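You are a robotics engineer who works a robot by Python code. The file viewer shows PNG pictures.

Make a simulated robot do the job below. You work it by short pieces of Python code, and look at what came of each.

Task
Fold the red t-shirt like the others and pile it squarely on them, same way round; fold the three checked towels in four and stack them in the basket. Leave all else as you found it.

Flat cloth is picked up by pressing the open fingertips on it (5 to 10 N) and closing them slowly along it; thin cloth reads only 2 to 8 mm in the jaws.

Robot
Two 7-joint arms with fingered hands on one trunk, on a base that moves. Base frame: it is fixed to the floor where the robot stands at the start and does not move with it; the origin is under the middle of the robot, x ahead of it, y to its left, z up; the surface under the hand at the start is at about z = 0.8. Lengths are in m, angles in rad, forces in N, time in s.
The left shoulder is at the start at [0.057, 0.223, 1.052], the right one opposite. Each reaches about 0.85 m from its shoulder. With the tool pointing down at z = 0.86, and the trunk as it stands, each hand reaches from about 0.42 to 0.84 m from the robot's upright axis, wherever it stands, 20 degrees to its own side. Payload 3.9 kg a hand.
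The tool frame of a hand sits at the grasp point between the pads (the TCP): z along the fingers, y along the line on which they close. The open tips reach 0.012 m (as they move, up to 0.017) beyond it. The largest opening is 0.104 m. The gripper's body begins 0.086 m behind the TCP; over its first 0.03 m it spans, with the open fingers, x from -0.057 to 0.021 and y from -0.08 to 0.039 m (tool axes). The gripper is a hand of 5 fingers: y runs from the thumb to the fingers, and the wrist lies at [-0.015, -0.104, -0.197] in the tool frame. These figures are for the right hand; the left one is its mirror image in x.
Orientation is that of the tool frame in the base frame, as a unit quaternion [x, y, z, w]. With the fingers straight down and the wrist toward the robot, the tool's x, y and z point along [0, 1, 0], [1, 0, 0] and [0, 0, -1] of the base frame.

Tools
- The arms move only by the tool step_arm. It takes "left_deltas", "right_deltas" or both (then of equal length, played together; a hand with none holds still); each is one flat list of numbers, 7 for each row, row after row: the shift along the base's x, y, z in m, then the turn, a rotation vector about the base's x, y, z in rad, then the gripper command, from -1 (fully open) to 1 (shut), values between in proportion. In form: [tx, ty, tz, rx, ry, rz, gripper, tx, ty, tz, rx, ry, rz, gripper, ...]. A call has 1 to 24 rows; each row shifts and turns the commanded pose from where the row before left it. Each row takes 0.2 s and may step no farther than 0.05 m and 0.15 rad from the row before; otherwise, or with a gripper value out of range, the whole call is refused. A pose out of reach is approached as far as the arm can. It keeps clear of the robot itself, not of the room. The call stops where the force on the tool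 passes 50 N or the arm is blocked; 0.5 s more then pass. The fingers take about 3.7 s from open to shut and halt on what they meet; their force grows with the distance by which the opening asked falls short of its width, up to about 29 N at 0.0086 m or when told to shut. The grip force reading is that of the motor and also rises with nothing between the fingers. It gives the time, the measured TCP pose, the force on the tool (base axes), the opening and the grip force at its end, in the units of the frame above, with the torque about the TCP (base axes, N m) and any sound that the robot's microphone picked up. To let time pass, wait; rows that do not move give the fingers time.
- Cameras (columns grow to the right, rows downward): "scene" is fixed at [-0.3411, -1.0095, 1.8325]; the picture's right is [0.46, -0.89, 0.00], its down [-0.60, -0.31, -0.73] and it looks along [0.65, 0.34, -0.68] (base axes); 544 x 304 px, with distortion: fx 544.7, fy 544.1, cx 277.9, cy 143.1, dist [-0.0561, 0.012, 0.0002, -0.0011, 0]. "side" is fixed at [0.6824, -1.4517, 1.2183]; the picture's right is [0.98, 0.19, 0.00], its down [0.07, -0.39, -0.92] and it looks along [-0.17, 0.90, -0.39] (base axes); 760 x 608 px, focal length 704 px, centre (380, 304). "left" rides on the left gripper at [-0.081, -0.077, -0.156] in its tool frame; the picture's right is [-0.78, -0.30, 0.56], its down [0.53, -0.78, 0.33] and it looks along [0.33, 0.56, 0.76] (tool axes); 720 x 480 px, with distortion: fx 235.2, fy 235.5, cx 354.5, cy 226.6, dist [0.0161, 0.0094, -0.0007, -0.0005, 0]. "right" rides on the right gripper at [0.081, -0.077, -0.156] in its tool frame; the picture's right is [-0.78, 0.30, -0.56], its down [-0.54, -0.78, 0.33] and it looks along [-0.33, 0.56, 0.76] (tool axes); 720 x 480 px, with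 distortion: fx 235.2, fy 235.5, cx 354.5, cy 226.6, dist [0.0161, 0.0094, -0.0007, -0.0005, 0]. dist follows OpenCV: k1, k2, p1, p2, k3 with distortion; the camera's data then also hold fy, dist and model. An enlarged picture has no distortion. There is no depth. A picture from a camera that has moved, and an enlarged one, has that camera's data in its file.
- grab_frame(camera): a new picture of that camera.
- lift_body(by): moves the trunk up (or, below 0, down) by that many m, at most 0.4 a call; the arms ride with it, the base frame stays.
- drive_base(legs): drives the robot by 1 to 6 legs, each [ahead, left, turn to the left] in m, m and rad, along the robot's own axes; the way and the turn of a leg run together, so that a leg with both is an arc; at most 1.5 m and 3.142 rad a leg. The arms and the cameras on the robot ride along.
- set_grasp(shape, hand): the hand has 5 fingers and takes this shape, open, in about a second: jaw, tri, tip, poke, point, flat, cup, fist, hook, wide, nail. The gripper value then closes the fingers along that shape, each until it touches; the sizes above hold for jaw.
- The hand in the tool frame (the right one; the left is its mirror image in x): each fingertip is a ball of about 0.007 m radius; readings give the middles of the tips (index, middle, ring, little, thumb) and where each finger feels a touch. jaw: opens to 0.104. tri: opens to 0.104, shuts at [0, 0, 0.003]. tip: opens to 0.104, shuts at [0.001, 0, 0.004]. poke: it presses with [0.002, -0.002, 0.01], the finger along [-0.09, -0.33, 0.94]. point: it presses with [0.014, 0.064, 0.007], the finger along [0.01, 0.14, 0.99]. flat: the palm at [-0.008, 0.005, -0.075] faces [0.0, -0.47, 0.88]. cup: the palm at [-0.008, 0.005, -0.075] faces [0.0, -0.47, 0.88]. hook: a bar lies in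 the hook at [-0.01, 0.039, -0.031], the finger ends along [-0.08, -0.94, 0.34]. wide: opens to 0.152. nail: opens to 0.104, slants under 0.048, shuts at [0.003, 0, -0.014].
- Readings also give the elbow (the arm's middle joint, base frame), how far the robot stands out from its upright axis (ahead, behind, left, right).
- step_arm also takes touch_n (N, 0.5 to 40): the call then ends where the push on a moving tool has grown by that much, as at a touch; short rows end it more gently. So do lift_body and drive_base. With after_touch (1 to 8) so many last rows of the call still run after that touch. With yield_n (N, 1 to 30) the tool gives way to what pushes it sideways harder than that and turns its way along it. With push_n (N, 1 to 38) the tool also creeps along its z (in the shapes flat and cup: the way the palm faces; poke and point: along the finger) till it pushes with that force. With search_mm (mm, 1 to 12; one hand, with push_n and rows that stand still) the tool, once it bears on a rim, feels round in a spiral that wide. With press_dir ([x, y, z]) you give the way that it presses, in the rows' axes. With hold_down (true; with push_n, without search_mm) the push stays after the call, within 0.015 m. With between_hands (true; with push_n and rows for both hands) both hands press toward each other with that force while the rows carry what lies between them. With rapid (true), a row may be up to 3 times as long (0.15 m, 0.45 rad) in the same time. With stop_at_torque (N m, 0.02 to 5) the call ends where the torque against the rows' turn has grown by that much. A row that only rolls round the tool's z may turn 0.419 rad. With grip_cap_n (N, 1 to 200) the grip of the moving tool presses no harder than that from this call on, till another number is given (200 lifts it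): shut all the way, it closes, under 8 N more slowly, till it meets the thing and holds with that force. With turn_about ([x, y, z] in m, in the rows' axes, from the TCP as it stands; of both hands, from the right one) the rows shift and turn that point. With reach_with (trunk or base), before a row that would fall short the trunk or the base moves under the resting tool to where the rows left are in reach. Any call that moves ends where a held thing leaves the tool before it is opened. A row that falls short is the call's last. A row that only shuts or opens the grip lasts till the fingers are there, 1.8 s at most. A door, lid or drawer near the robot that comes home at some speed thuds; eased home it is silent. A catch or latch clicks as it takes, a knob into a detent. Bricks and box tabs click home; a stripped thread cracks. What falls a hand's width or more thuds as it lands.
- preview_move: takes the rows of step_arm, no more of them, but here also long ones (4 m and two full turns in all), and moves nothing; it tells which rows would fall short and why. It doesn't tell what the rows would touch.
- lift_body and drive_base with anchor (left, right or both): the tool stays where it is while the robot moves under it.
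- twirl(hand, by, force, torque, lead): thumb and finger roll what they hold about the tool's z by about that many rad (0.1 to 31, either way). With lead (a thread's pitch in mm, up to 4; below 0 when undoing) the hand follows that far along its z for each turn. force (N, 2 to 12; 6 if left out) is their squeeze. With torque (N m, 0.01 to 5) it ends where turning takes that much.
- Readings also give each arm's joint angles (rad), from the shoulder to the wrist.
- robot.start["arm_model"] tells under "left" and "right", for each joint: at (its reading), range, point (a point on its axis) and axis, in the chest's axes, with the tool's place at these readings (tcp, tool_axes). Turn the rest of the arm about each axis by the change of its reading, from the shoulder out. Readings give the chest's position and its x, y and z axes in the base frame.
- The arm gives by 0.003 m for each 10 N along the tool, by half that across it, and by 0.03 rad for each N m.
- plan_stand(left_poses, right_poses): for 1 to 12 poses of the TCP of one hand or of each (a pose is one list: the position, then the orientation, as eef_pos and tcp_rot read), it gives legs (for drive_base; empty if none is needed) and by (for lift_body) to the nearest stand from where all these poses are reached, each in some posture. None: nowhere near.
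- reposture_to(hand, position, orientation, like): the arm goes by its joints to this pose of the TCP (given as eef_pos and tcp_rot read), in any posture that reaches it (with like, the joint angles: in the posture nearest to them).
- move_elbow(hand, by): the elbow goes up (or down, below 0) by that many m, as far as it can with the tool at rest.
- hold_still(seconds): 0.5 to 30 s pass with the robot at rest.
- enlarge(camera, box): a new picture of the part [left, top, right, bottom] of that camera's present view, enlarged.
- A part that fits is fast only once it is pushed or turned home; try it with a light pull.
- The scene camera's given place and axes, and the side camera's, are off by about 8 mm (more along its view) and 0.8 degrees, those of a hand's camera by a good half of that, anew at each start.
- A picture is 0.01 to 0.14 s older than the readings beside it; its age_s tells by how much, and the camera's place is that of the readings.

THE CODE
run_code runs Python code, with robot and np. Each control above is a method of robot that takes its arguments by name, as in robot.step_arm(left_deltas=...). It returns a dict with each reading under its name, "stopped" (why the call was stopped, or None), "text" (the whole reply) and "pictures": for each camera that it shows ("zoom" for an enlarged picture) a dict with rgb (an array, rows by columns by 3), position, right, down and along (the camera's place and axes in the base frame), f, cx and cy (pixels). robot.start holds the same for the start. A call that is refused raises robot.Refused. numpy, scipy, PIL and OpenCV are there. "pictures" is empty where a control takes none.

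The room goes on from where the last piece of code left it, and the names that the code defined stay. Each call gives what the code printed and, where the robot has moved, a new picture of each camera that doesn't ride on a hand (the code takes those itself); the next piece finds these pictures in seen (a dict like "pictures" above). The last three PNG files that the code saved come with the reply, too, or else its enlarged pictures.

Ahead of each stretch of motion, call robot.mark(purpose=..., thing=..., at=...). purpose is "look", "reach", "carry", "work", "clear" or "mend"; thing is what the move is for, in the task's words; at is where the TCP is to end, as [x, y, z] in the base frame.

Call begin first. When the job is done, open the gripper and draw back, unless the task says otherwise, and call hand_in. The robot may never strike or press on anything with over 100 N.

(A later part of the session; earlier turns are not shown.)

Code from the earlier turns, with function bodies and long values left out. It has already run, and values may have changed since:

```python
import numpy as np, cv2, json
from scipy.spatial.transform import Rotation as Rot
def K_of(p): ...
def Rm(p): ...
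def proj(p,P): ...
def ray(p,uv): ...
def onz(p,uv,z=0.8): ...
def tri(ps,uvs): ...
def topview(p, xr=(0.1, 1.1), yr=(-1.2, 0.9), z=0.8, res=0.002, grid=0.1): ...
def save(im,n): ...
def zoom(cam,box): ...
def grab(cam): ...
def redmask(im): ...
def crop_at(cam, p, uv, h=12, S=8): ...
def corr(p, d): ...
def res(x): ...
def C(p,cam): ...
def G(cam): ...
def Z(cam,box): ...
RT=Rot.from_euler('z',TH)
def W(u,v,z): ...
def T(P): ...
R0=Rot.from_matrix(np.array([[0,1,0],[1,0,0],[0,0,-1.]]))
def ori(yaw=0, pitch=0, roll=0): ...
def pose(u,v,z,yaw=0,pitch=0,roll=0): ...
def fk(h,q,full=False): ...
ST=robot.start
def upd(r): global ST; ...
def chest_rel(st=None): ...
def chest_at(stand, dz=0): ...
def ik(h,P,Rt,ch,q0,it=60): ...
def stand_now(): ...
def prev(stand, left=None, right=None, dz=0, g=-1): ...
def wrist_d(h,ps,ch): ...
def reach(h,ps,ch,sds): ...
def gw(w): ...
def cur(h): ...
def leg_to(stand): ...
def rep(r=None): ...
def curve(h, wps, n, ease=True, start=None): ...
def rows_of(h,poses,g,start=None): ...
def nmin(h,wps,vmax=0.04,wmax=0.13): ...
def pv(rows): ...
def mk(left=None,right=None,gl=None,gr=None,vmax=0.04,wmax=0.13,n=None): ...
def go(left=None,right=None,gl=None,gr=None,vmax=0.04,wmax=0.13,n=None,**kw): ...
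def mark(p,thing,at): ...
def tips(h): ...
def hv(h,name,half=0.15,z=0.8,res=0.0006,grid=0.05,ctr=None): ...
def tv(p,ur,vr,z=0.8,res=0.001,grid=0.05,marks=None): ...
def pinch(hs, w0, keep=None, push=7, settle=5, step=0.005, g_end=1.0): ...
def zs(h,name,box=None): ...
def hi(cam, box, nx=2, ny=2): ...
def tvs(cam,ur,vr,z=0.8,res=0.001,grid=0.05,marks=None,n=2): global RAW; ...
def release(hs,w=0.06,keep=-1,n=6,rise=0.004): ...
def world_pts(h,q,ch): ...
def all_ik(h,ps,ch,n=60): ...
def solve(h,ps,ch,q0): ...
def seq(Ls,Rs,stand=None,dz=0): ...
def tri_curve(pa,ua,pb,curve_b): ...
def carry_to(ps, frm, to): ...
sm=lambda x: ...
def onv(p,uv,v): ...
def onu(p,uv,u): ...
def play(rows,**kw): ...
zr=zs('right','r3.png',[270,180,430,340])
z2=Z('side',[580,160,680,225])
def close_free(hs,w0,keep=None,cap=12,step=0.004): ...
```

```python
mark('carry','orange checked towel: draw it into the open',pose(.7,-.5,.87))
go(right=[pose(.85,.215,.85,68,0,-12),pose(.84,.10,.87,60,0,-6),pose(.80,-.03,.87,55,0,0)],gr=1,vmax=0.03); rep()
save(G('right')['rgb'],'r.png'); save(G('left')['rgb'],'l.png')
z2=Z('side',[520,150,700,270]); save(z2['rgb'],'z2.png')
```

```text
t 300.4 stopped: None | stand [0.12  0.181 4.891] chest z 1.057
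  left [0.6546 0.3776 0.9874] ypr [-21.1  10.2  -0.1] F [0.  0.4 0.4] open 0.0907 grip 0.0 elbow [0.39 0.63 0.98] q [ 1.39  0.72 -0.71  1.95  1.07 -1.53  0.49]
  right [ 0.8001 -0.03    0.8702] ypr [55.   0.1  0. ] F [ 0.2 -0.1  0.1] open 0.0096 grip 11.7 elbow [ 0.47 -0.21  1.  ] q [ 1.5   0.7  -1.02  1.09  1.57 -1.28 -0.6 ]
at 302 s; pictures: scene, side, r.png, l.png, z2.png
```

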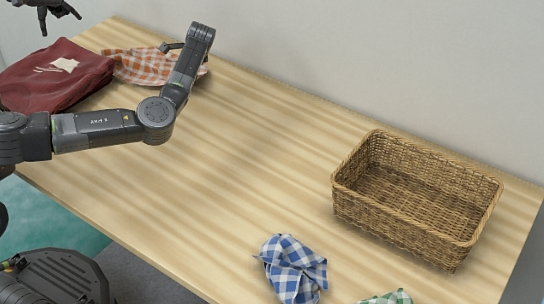

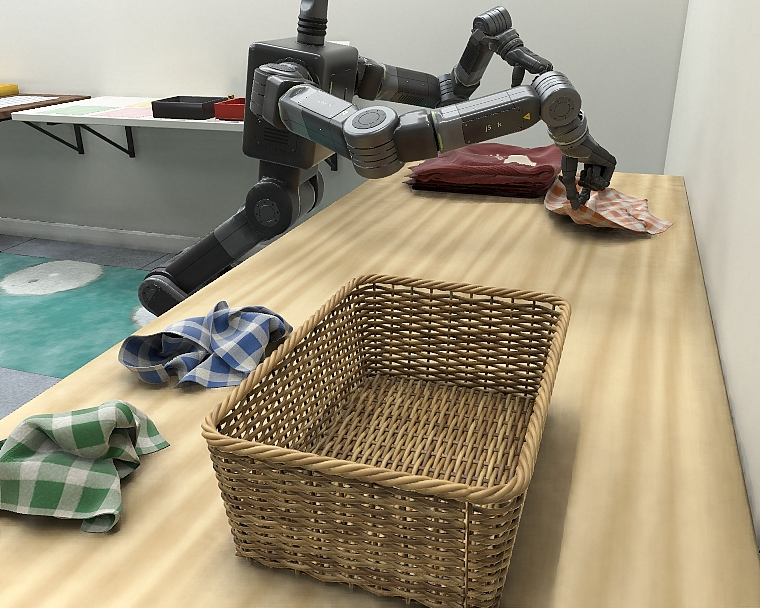

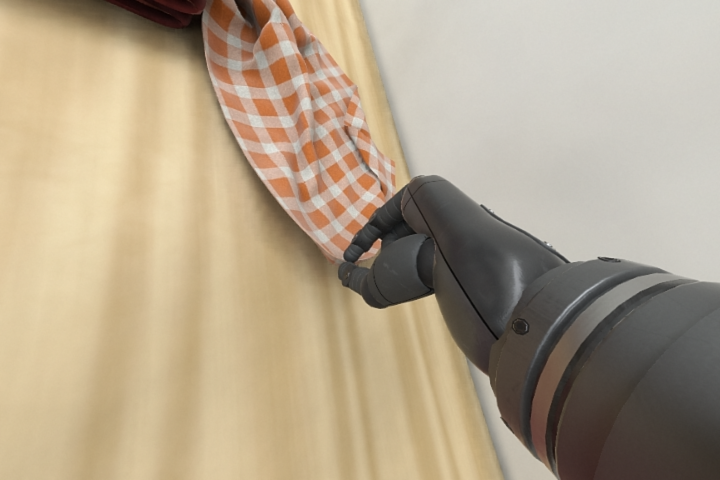

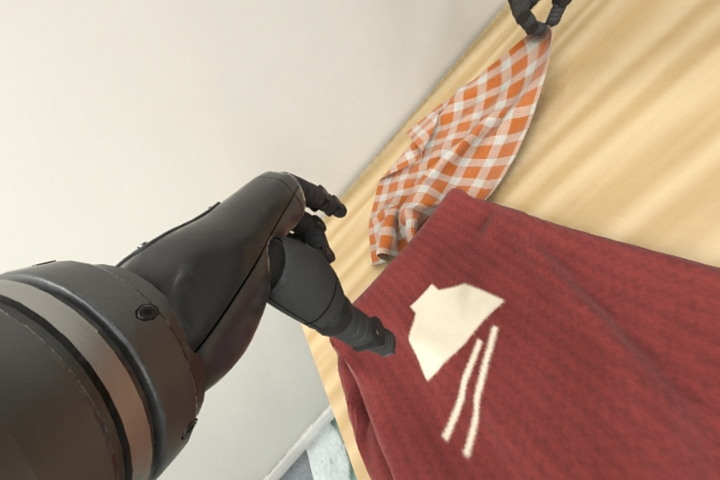

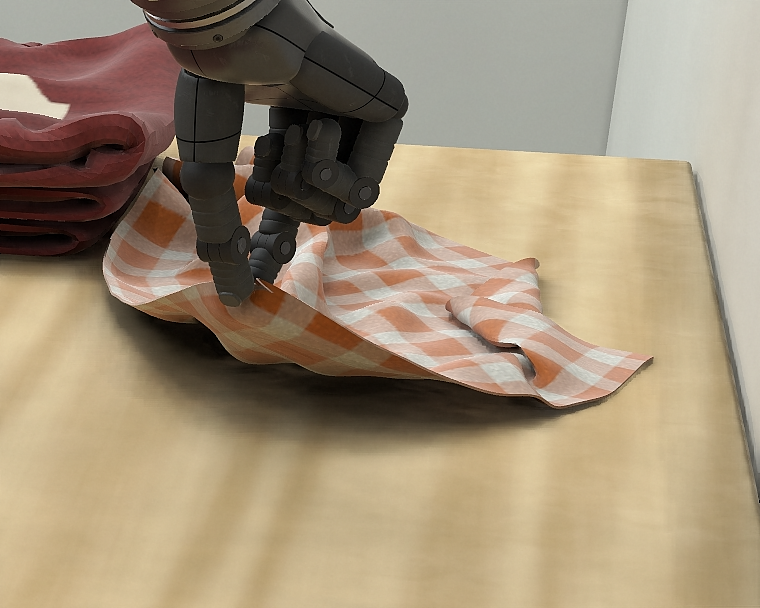

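```python
rep()
import inspect
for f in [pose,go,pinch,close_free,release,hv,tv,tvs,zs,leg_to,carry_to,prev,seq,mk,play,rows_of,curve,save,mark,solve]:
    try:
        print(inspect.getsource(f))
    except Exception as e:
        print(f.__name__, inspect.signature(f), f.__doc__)
```

```text
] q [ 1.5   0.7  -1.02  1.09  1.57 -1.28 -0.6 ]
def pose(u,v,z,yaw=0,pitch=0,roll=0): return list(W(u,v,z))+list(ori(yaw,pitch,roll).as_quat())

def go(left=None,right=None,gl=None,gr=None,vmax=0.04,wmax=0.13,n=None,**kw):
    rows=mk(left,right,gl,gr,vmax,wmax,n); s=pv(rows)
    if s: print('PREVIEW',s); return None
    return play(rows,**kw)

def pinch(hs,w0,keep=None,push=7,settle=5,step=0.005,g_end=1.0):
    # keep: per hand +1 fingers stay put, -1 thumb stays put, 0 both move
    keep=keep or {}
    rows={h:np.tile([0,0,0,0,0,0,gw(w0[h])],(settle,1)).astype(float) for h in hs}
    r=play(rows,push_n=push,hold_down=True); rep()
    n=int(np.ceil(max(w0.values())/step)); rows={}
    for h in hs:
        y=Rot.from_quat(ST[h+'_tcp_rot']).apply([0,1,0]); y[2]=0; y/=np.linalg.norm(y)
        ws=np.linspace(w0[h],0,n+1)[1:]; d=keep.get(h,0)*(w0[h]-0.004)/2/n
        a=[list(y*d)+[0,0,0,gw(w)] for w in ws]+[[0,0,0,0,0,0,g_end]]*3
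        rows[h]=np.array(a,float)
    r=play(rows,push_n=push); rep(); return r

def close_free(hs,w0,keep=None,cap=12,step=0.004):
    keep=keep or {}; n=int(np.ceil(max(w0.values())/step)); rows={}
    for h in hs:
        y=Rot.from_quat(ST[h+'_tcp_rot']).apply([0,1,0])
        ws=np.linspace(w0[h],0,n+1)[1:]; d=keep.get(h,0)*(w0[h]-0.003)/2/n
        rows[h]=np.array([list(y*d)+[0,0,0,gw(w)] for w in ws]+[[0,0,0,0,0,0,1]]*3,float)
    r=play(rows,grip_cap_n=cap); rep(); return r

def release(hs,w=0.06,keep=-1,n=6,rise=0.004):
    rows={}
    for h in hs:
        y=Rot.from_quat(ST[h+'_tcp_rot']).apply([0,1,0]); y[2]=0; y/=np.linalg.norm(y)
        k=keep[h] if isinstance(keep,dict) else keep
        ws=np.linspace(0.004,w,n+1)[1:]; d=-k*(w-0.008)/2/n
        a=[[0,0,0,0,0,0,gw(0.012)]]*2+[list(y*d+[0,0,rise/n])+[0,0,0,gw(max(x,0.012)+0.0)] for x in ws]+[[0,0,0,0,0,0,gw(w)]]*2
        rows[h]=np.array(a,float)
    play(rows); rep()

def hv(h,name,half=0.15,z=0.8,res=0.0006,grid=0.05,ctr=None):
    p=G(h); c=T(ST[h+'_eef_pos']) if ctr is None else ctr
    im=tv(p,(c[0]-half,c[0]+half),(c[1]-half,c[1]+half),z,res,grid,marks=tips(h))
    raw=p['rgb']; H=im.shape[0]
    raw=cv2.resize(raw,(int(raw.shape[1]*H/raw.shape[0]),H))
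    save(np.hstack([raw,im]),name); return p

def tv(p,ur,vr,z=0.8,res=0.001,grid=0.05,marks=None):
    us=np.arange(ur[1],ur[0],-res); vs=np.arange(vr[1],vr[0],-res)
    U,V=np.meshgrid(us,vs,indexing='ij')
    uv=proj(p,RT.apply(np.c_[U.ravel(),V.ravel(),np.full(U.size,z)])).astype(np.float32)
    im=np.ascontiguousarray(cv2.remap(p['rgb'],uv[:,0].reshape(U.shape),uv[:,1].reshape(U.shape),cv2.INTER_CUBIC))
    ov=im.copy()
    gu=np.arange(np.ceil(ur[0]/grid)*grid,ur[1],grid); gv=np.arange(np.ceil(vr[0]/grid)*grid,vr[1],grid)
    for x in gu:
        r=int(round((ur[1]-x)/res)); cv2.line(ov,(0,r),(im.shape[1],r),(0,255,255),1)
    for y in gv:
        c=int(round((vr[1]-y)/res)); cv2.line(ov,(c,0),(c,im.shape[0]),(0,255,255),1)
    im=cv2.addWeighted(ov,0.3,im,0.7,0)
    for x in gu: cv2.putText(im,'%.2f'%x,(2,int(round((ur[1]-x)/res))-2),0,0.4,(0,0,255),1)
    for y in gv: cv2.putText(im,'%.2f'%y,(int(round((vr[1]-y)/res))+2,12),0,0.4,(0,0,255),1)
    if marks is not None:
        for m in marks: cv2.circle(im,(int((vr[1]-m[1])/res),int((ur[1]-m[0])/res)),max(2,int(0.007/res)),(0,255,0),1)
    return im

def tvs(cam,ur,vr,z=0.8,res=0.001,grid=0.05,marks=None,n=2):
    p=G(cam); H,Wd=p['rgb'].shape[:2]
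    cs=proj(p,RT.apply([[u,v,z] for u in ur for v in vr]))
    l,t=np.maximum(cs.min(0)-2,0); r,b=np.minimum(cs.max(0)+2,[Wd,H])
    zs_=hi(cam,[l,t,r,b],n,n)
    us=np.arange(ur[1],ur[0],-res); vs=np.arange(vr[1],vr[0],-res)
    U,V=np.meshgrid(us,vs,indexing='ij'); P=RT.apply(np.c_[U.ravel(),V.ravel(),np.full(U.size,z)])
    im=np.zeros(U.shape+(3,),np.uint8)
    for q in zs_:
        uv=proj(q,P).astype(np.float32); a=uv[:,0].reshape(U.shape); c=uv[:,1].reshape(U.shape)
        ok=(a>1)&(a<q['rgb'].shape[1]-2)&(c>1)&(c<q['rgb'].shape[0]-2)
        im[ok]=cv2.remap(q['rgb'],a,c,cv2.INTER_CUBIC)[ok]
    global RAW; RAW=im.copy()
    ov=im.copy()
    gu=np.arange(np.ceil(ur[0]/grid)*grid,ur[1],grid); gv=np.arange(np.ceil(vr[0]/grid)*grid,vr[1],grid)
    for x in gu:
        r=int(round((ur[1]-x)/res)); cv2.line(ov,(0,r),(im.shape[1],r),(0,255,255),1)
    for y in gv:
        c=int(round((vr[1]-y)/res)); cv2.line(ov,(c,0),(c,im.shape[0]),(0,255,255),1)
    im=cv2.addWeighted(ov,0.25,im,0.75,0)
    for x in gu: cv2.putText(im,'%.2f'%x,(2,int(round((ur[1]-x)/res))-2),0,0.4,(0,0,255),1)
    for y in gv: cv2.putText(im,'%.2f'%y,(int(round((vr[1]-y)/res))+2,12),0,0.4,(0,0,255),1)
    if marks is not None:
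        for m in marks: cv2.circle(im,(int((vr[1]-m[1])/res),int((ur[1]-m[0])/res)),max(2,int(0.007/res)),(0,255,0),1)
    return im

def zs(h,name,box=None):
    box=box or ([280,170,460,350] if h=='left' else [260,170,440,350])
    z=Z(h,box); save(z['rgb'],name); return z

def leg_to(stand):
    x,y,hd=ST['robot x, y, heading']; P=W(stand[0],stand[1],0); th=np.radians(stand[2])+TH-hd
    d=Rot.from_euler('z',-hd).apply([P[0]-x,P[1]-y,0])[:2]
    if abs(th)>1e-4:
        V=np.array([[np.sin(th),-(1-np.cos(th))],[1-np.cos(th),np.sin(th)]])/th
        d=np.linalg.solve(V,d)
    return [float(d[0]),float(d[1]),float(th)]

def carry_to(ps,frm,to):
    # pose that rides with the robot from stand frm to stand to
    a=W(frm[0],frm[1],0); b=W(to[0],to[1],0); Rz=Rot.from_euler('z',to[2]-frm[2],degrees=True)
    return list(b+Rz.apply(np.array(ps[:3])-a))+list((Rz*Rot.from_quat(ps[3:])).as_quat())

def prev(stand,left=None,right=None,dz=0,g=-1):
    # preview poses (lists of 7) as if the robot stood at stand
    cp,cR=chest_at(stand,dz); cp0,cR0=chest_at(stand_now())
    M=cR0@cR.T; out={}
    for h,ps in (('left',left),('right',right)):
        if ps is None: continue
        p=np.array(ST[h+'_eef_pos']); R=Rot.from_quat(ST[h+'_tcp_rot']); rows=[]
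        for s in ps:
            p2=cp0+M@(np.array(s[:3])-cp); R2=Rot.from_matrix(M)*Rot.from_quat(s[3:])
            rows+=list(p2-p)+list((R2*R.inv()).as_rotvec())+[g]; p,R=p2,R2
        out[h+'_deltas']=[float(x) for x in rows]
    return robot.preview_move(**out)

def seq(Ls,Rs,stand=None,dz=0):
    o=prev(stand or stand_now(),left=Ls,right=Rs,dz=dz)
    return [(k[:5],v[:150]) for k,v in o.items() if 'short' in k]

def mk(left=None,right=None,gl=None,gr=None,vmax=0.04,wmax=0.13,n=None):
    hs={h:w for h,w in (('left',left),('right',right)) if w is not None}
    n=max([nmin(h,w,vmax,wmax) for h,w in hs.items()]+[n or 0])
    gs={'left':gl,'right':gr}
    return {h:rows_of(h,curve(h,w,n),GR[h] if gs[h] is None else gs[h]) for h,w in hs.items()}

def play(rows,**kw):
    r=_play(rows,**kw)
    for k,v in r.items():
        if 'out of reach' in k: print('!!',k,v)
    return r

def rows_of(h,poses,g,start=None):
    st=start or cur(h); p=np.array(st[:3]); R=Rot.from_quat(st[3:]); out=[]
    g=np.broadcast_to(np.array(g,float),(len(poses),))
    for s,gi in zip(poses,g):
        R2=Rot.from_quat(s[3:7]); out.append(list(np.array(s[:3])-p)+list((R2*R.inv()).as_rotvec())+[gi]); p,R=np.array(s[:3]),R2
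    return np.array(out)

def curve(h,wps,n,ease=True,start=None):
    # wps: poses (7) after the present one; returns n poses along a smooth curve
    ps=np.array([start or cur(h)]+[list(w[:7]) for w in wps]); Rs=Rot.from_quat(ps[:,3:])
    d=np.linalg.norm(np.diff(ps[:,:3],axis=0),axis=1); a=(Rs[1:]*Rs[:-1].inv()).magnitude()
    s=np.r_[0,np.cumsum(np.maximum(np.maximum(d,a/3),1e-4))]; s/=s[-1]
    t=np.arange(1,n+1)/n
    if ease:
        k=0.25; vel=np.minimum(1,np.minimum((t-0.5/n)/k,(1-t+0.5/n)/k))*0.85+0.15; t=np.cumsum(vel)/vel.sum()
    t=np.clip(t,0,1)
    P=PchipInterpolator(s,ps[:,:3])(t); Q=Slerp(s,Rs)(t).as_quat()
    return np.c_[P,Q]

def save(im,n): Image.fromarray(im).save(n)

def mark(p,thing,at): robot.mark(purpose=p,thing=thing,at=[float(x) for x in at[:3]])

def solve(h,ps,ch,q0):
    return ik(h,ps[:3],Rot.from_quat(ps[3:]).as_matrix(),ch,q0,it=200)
at 302 s; pictures: none, as the robot has not moved
```

```python
rep(); print(stand_now())
p=G('side'); save(p['rgb'],'a.png')
p=G('scene'); save(cv2.resize(p['rgb'],None,fx=2,fy=2),'b.png')
hv('right','c.png',half=0.35,res=0.001,ctr=(0.68,0.05))
```

```text
t 300.4 stopped: None | stand [0.12  0.181 4.891] chest z 1.057
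  left [0.6546 0.3776 0.9874] ypr [-21.1  10.2  -0.1] F [0.  0.4 0.4] open 0.0907 grip 0.0 elbow [0.39 0.63 0.98] q [ 1.39  0.72 -0.71  1.95  1.07 -1.53  0.49]
  right [ 0.8001 -0.03    0.8702] ypr [55.   0.1  0. ] F [ 0.2 -0.1  0.1] open 0.0096 grip 11.7 elbow [ 0.47 -0.21  1.  ] q [ 1.5   0.7  -1.02  1.09  1.57 -1.28 -0.6 ]
(np.float64(0.11997805374183583), np.float64(0.1811118897817621), np.float64(4.8914363472673905))
at 305 s; pictures: a.png, b.png, c.png
```

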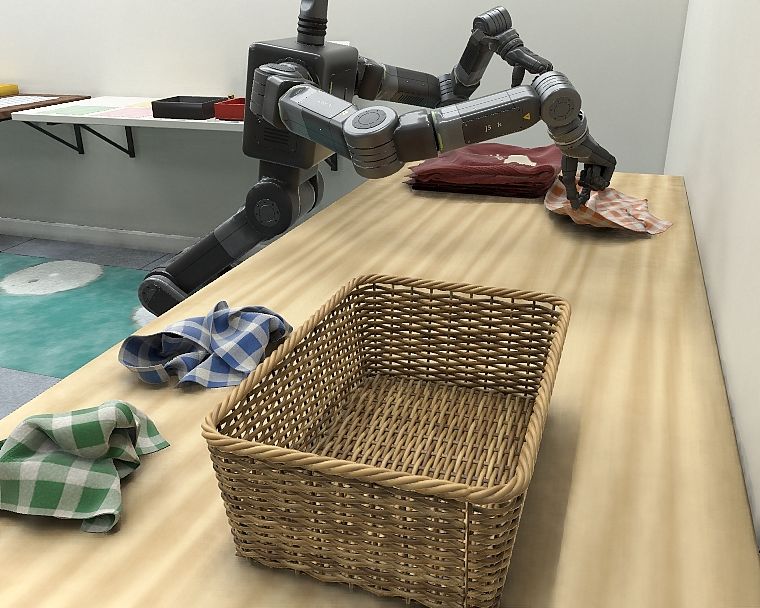

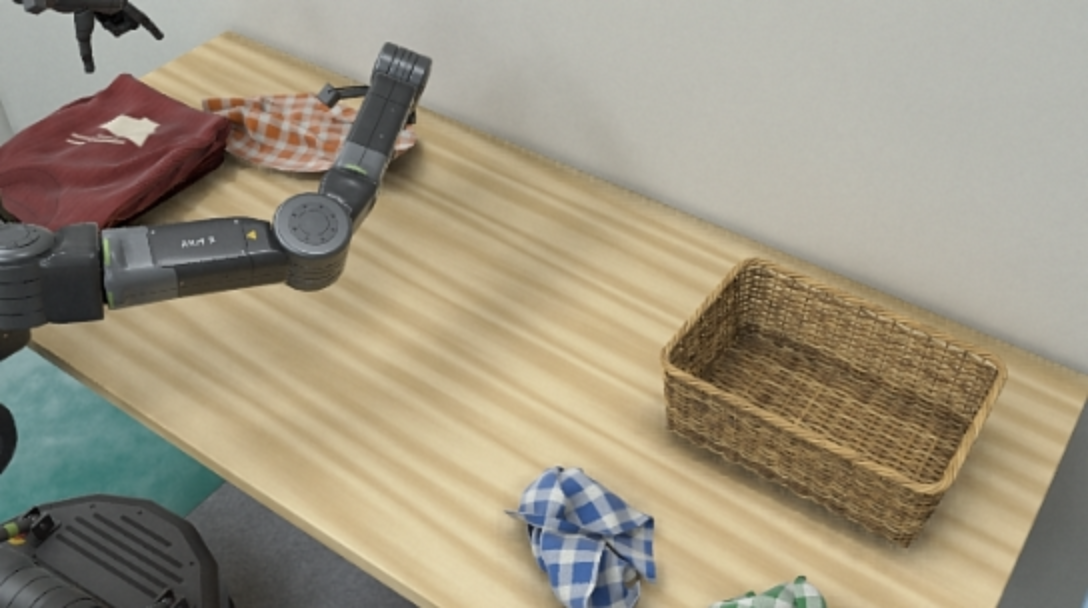

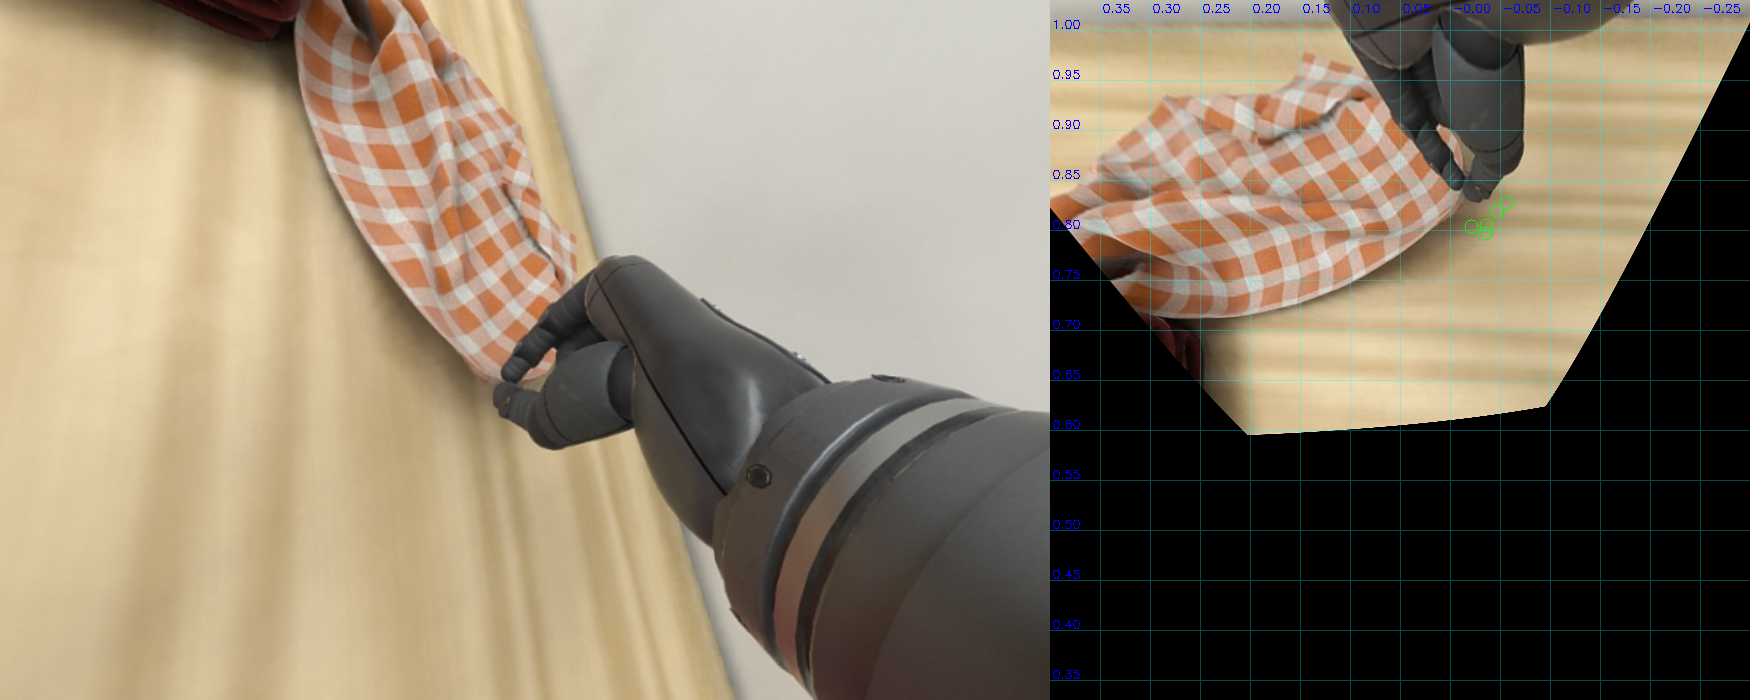

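```python
S=(0.05,-0.20,0)
tgt=carry_to(cur('right'),stand_now(),S); print(T(tgt[:3]))
mark('carry','orange checked towel',tgt)
upd(robot.drive_base(legs=[leg_to(S)])); rep()
hv('right','c.png',half=0.35,res=0.001,ctr=(0.68,-0.25))
hv('left','d.png',half=0.35,res=0.001,ctr=(0.68,-0.15))
```

```text
[ 0.70965098 -0.46829943  0.8702    ]
t 308.4 stopped: None | stand [ 0.049 -0.19  -0.036] chest z 1.057
  left [ 0.5986 -0.039   0.9876] ypr [-25.7  10.2   0. ] F [0.1 0.7 0.4] open 0.0907 grip 0.0 elbow [0.35 0.24 0.98] q [ 1.39  0.72 -0.71  1.95  1.07 -1.53  0.49]
  right [ 0.7107 -0.457   0.8702] ypr [50.3  0.3 -0. ] F [ 0.  -0.2  0.1] open 0.0096 grip 11.8 elbow [ 0.36 -0.61  1.  ] q [ 1.5   0.7  -1.02  1.09  1.57 -1.28 -0.6 ]
at 310 s; pictures: scene, side, c.png, d.png
```

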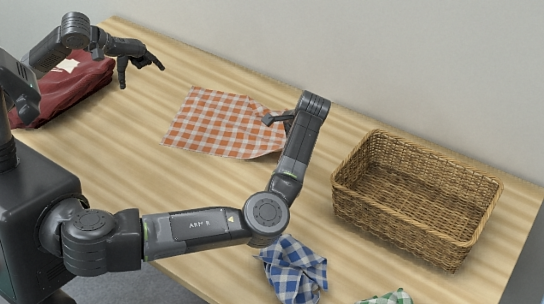

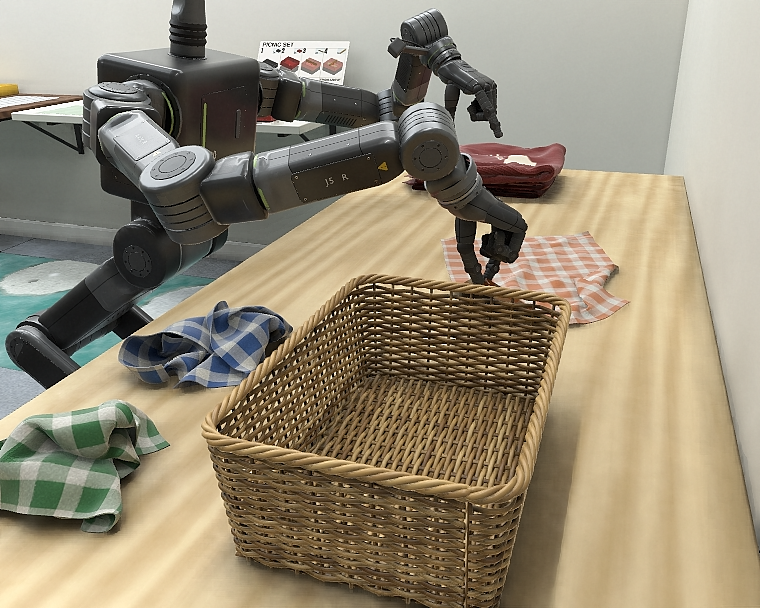

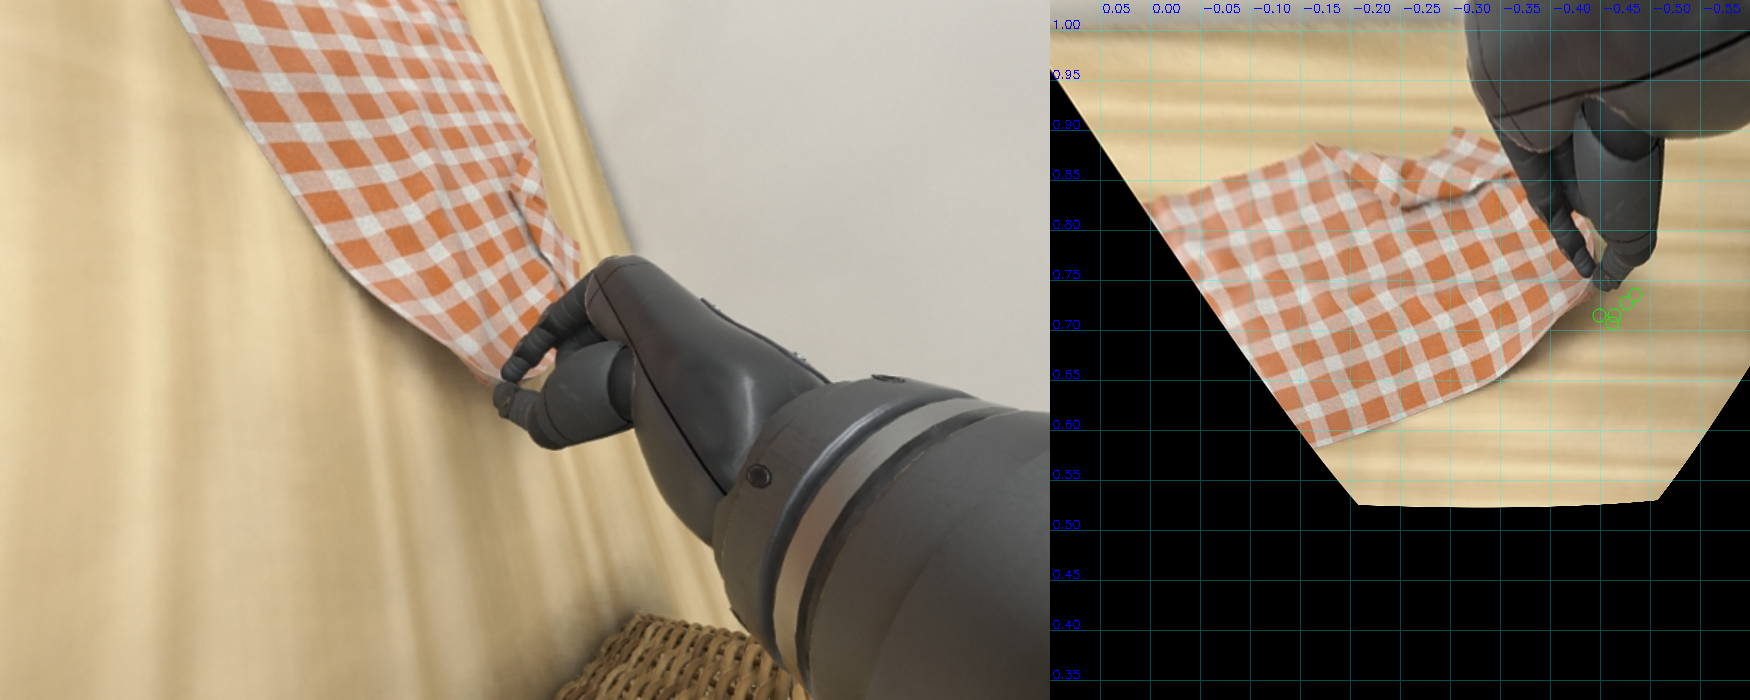

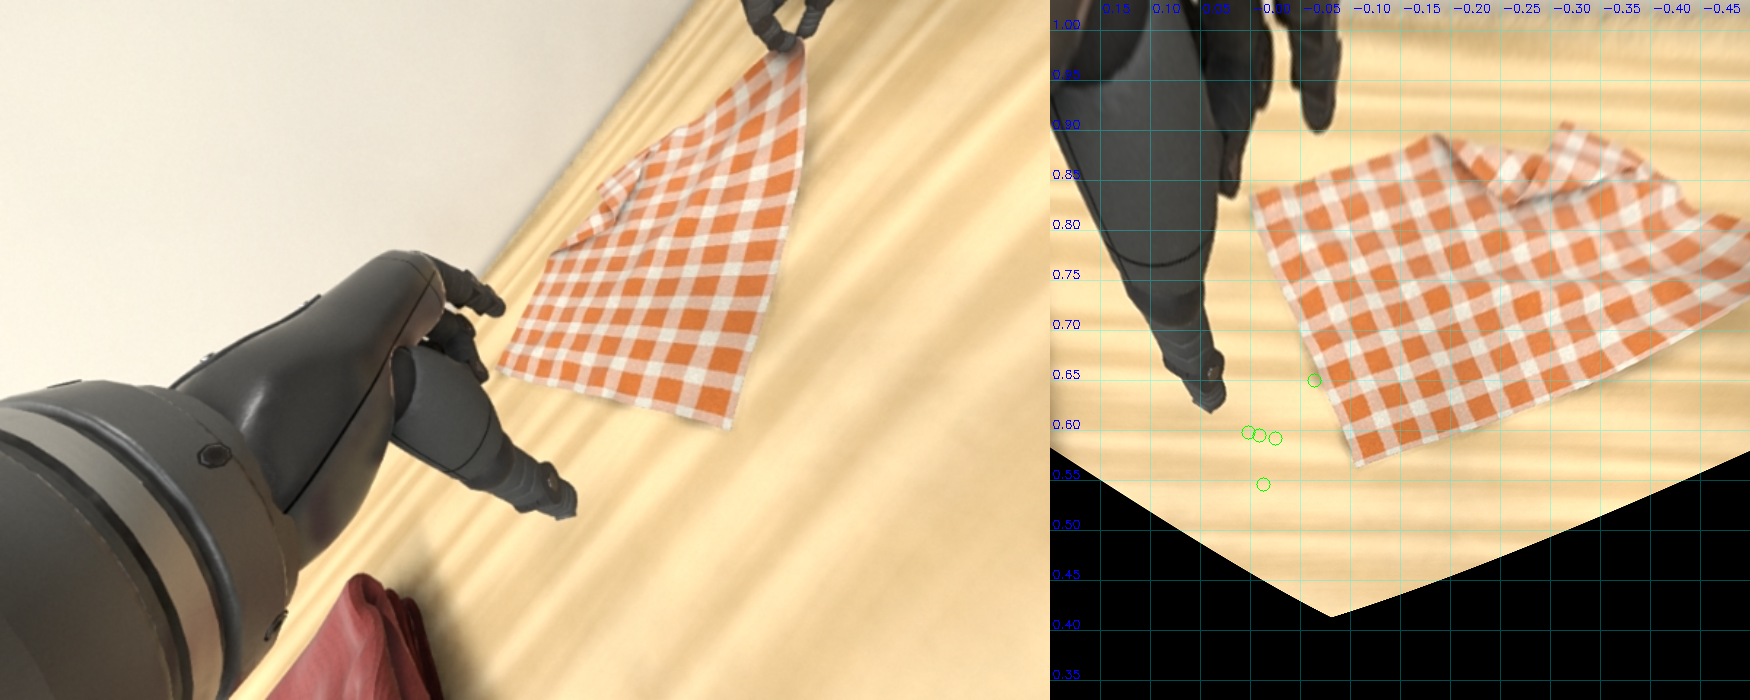

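```python
z=Z('left',[420,200,620,380]); 
im=tv(z,(0.52,0.68),(-0.2,-0.04),0.802,0.00025,0.02); 
im2=tvs('scene',(0.52,0.68),(-0.2,-0.04),0.802,0.00025,0.02)
save(np.hstack([im,im2]),'a.png')
save(tvs('scene',(0.5,0.95),(-0.55,0.05),0.802,0.0006,0.05),'b.png')
print(ST['left_fingertips'],ST['right_fingertips'])
z=Z('left',[480,0,620,90]); save(z['rgb'],'c.png')
```

```text
[[-0.0006, 0.0579, 0.0017], [0.0088, -0.0037, -0.0468], [0.0248, -0.0071, -0.0548], [0.0357, -0.0073, -0.0618], [0.0001, -0.0604, 0.0006]] [[0.0017, 0.0087, 0.0019], [-0.0077, -0.0026, -0.0583], [-0.0249, -0.0043, -0.0656], [-0.0372, -0.006, -0.0713], [-0.0001, -0.0073, 0.0026]]
at 317 s; pictures: a.png, b.png, c.png
```

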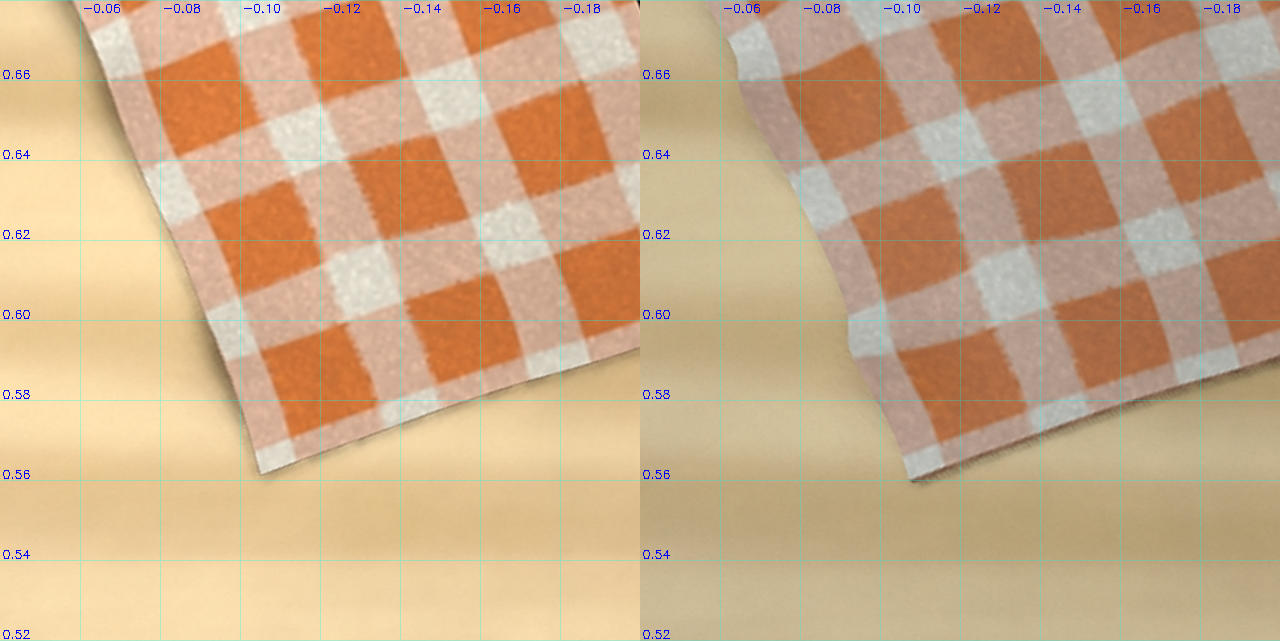

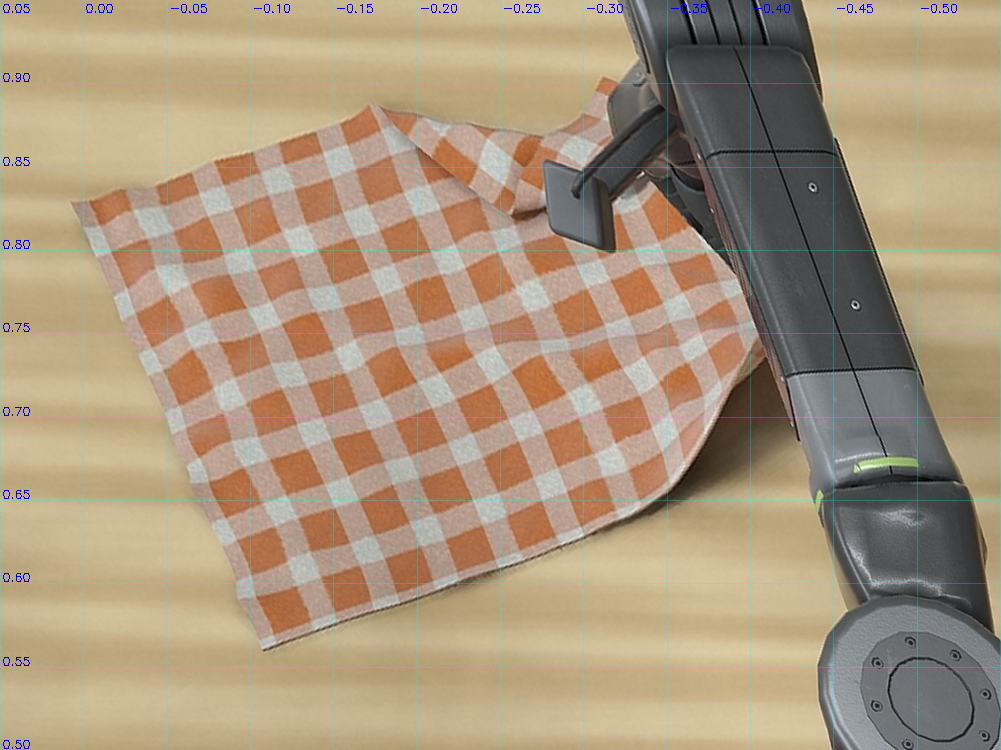

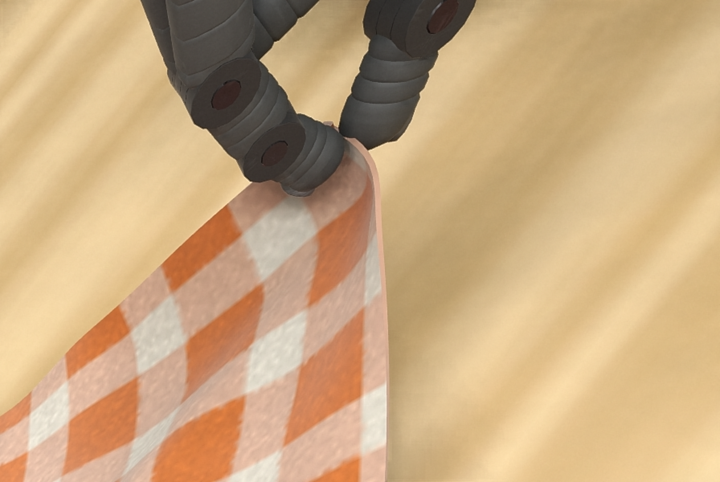

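```python
yaw=-42; d=np.array([np.cos(np.radians(yaw)),np.sin(np.radians(yaw))])
c=np.array([0.5695,-0.1105])+d*0.025
tg=pose(c[0],c[1],0.821,yaw)
mark('reach','orange checked towel',tg)
go(left=[pose(c[0]+0.002,c[1]+0.01,0.87,yaw+3,2),tg],gl=gw(0.035),n=11); rep()
z=Z('left',[280,170,460,350]); 
im=tv(z,(0.53,0.65),(-0.18,-0.06),0.802,0.00025,0.02,marks=tips('left')[[0,4]])
save(np.hstack([cv2.resize(z['rgb'],(480,480)),im[:480]]),'a.png'); print(tips('left'))
```

```text
t 320.9 stopped: None | stand [ 0.049 -0.19  -0.036] chest z 1.057
  left [ 0.5879 -0.1264  0.8212] ypr [-42.    0.1   0.1] F [-0.2  0.5  0.3] open 0.0363 grip 0.2 elbow [0.36 0.19 0.91] q [ 1.18  0.55 -0.93  1.82  0.97 -1.35  0.28]
  right [ 0.7109 -0.4566  0.8701] ypr [50.3  0.3 -0. ] F [ 0.  -0.1 -0.1] open 0.0096 grip 11.8 elbow [ 0.36 -0.61  1.  ] q [ 1.5   0.7  -1.02  1.09  1.57 -1.28 -0.6 ]
[[ 0.60624706 -0.14310774  0.81696344]
 [ 0.59089434 -0.11737557  0.86800088]
 [ 0.5990575  -0.10320673  0.8760113 ]
 [ 0.60668673 -0.09366953  0.8825241 ]
 [ 0.56980514 -0.10959917  0.8182372 ]]
at 321 s; pictures: scene, side, a.png
```

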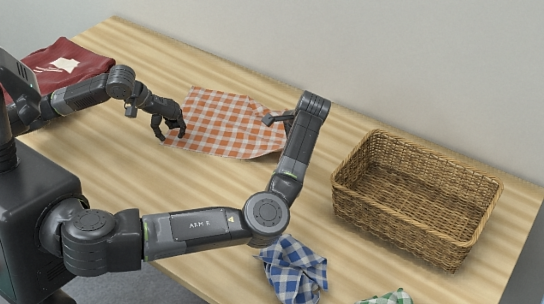

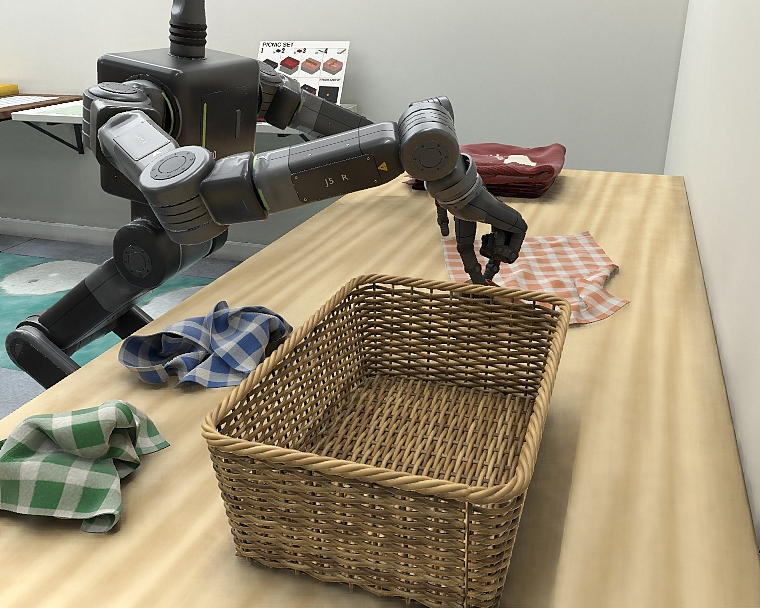

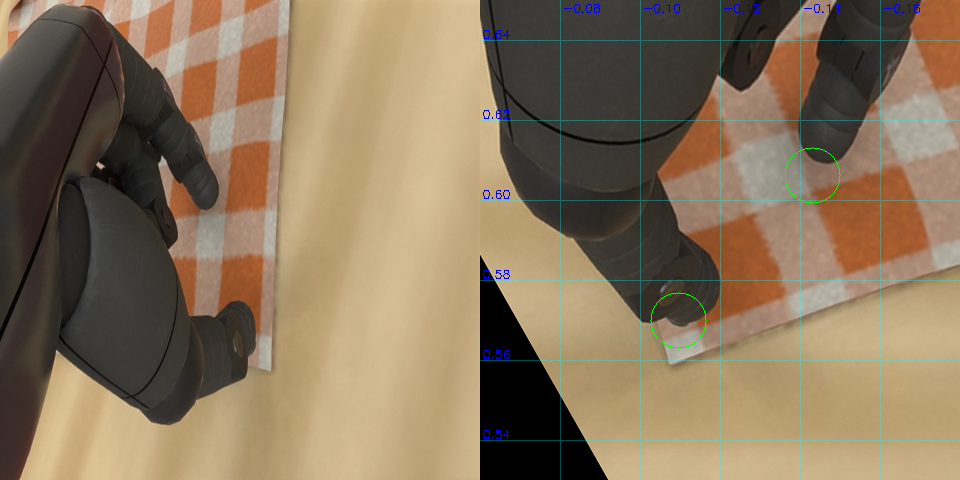

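```python
def pinch2(hs,w0,keep=None,push=6,down=0.006,settle=4,step=0.004,cap=12,shift=None):
    keep=keep or {}; shift=shift or {}
    rows={}
    for h in hs:
        a=np.tile([0,0,0,0,0,0,gw(w0[h])],(settle+2,1)).astype(float)
        dn=down[h] if isinstance(down,dict) else down
        s=RT.apply(list(shift.get(h,(0,0)))+[-dn]); a[:2,:3]=s/2; rows[h]=a
    r=play(rows,push_n=push,hold_down=True,grip_cap_n=cap); rep()
    n=int(np.ceil(max(w0.values())/step)); rows={}
    for h in hs:
        y=Rot.from_quat(ST[h+'_tcp_rot']).apply([0,1,0]); y[2]=0; y/=np.linalg.norm(y)
        ws=np.linspace(w0[h],0,n+1)[1:]; d=keep.get(h,0)*(w0[h]-0.004)/2/n
        rows[h]=np.array([list(y*d)+[0,0,0,gw(w)] for w in ws]+[[0,0,0,0,0,0,1]]*3,float)
    r=play(rows,push_n=push); rep(); return r
mark('reach','orange checked towel',pose(0.6,-0.137,0.812))
pinch2(['left'],{'left':0.035},{'left':1})
zs('left','a.png')
```

```text
t 322.4 stopped: None | stand [ 0.049 -0.19  -0.036] chest z 1.057
  left [ 0.5884 -0.1268  0.813 ] ypr [-42.    0.1   0.1] F [-0.3 -0.1  6.5] open 0.0327 grip 0.1 elbow [0.36 0.19 0.9 ] q [ 1.17  0.54 -0.94  1.81  0.96 -1.33  0.28]
  right [ 0.7107 -0.4567  0.8698] ypr [50.3  0.3 -0. ] F [-0.1 -0.3  0. ] open 0.0096 grip 12.2 elbow [ 0.37 -0.61  1.  ] q [ 1.5   0.7  -1.02  1.08  1.57 -1.28 -0.6 ]
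t 325.1 stopped: None | stand [ 0.049 -0.19  -0.036] chest z 1.0569
  left [ 0.6001 -0.1362  0.8116] ypr [-41.9   0.1   0.1] F [-0.7  1.1  5.2] open 0.0086 grip 11.6 elbow [0.36 0.18 0.9 ] q [ 1.18  0.5  -0.94  1.76  0.95 -1.33  0.26]
  right [ 0.7109 -0.4565  0.8701] ypr [50.5  0.3 -0. ] F [-0.1 -0.2  0.1] open 0.0096 grip 12.1 elbow [ 0.37 -0.61  1.  ] q [ 1.5   0.7  -1.02  1.08  1.57 -1.28 -0.6 ]
at 325 s; pictures: scene, side, a.png
```

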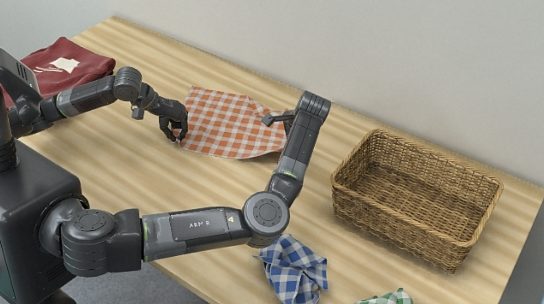

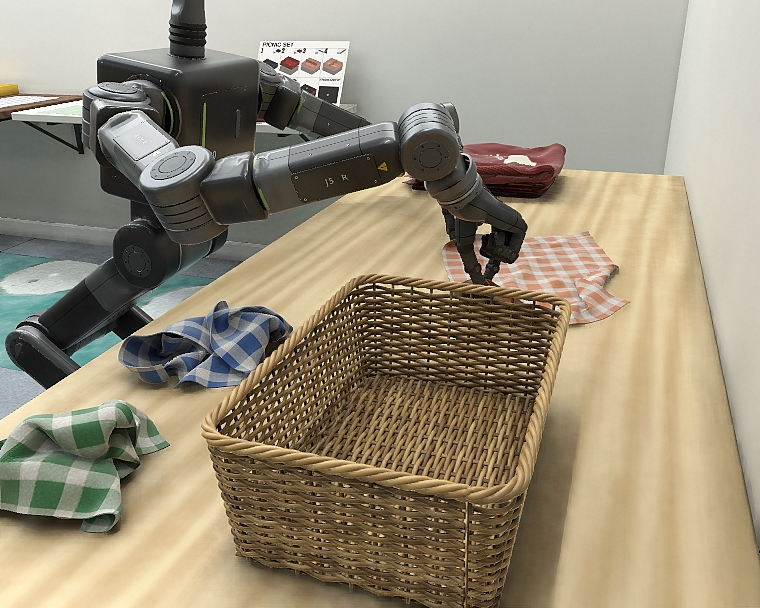

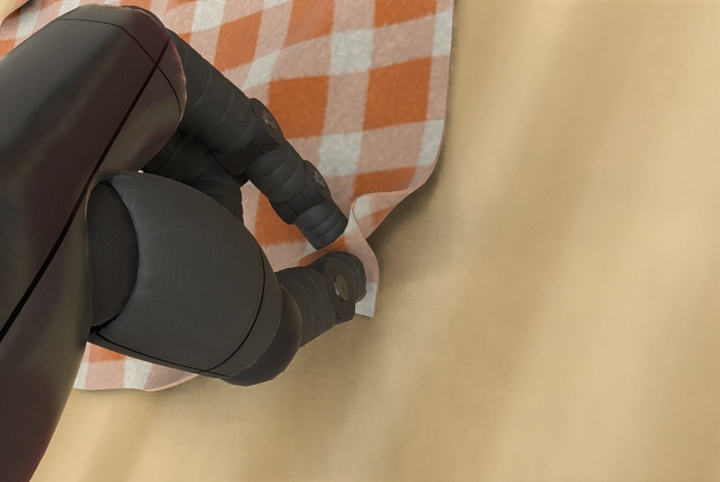

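```python
def poseT(u,v,z,yaw=0,tu=0,tv_=0):
    # tu>0: fingertips lean to +u ; tv_>0: fingertips lean to +v
    R=RT*Rot.from_euler('y',-tu,degrees=True)*Rot.from_euler('x',tv_,degrees=True)*Rot.from_euler('z',yaw,degrees=True)*R0
    return list(W(u,v,z))+list(R.as_quat())
vl,vr=-0.03,-0.37
for tu in (0,20,35):
  for uu in (0.66,0.72):
    Ls=[poseT(0.64,-0.10,0.95,-48,tu/2),poseT(uu,vl,1.11,-55,tu),poseT(0.55,vl,0.95,-55,tu/2),poseT(0.42,vl,0.85,-55,0),poseT(0.56,vl,0.93,-55,0),poseT(0.70,vl,0.825,-55,0)]
    Rs=[poseT(0.70,-0.43,0.97,50,tu/2),poseT(uu,vr,1.11,50,tu),poseT(0.55,vr,0.95,50,tu/2),poseT(0.42,vr,0.85,50,0),poseT(0.56,vr,0.93,50,0),poseT(0.70,vr,0.825,50,0)]
    print(tu,uu,seq(Ls,Rs))
```

```text
0 0.66 []
0 0.72 []
20 0.66 []
20 0.72 []
35 0.66 []
35 0.72 []
at 325 s; pictures: scene, side
```

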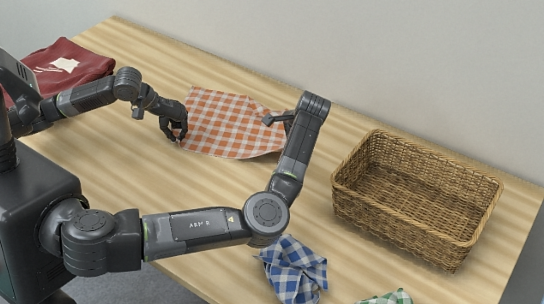

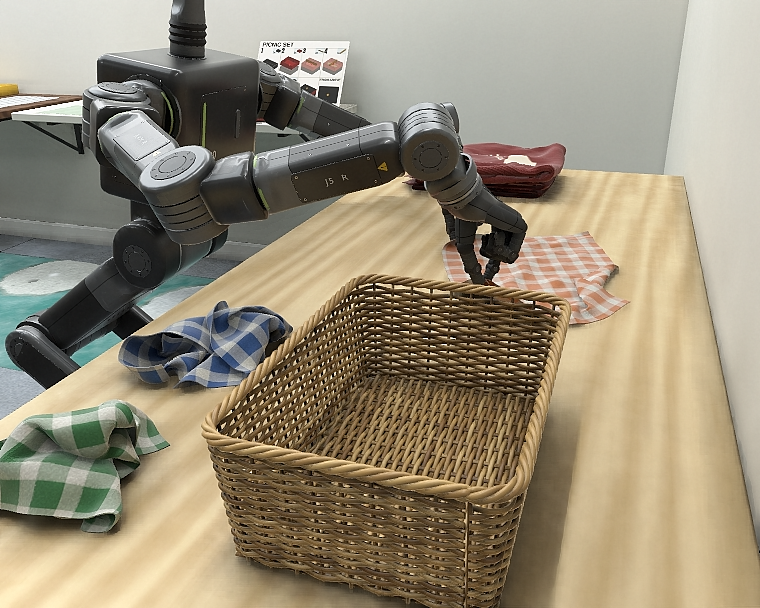

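```python
Ls=[poseT(0.64,-0.10,0.95,-48,8),poseT(0.72,vl,1.10,-55,15)]
Rs=[poseT(0.712,-0.428,0.98,50,8),poseT(0.72,vr,1.10,50,15)]
mark('work','orange checked towel',Rs[-1])
go(left=Ls,right=Rs,gl=1,gr=1,vmax=0.03); rep()
save(Z('scene',[130,20,400,200])['rgb'],'a.png'); save(np.hstack([G('left')['rgb'],G('right')['rgb']]),'b.png')
```

```text
t 328.6 stopped: None | stand [ 0.049 -0.19  -0.036] chest z 1.0563
  left [ 0.7198 -0.03    1.0969] ypr [-56.    8.6  12.1] F [-0.2  0.5 -0.1] open 0.0079 grip 12.3 elbow [0.41 0.15 1.08] q [ 1.78  0.42 -0.72  1.08  1.3  -1.52 -0.48]
  right [ 0.7203 -0.3694  1.1   ] ypr [ 50.9   9.6 -11.5] F [ 0.  -0.1 -0.1] open 0.0096 grip 11.6 elbow [ 0.39 -0.57  1.1 ] q [ 1.87  0.55 -0.97  1.13  1.45 -1.39 -0.37]
at 330 s; pictures: scene, side, a.png, b.png
```

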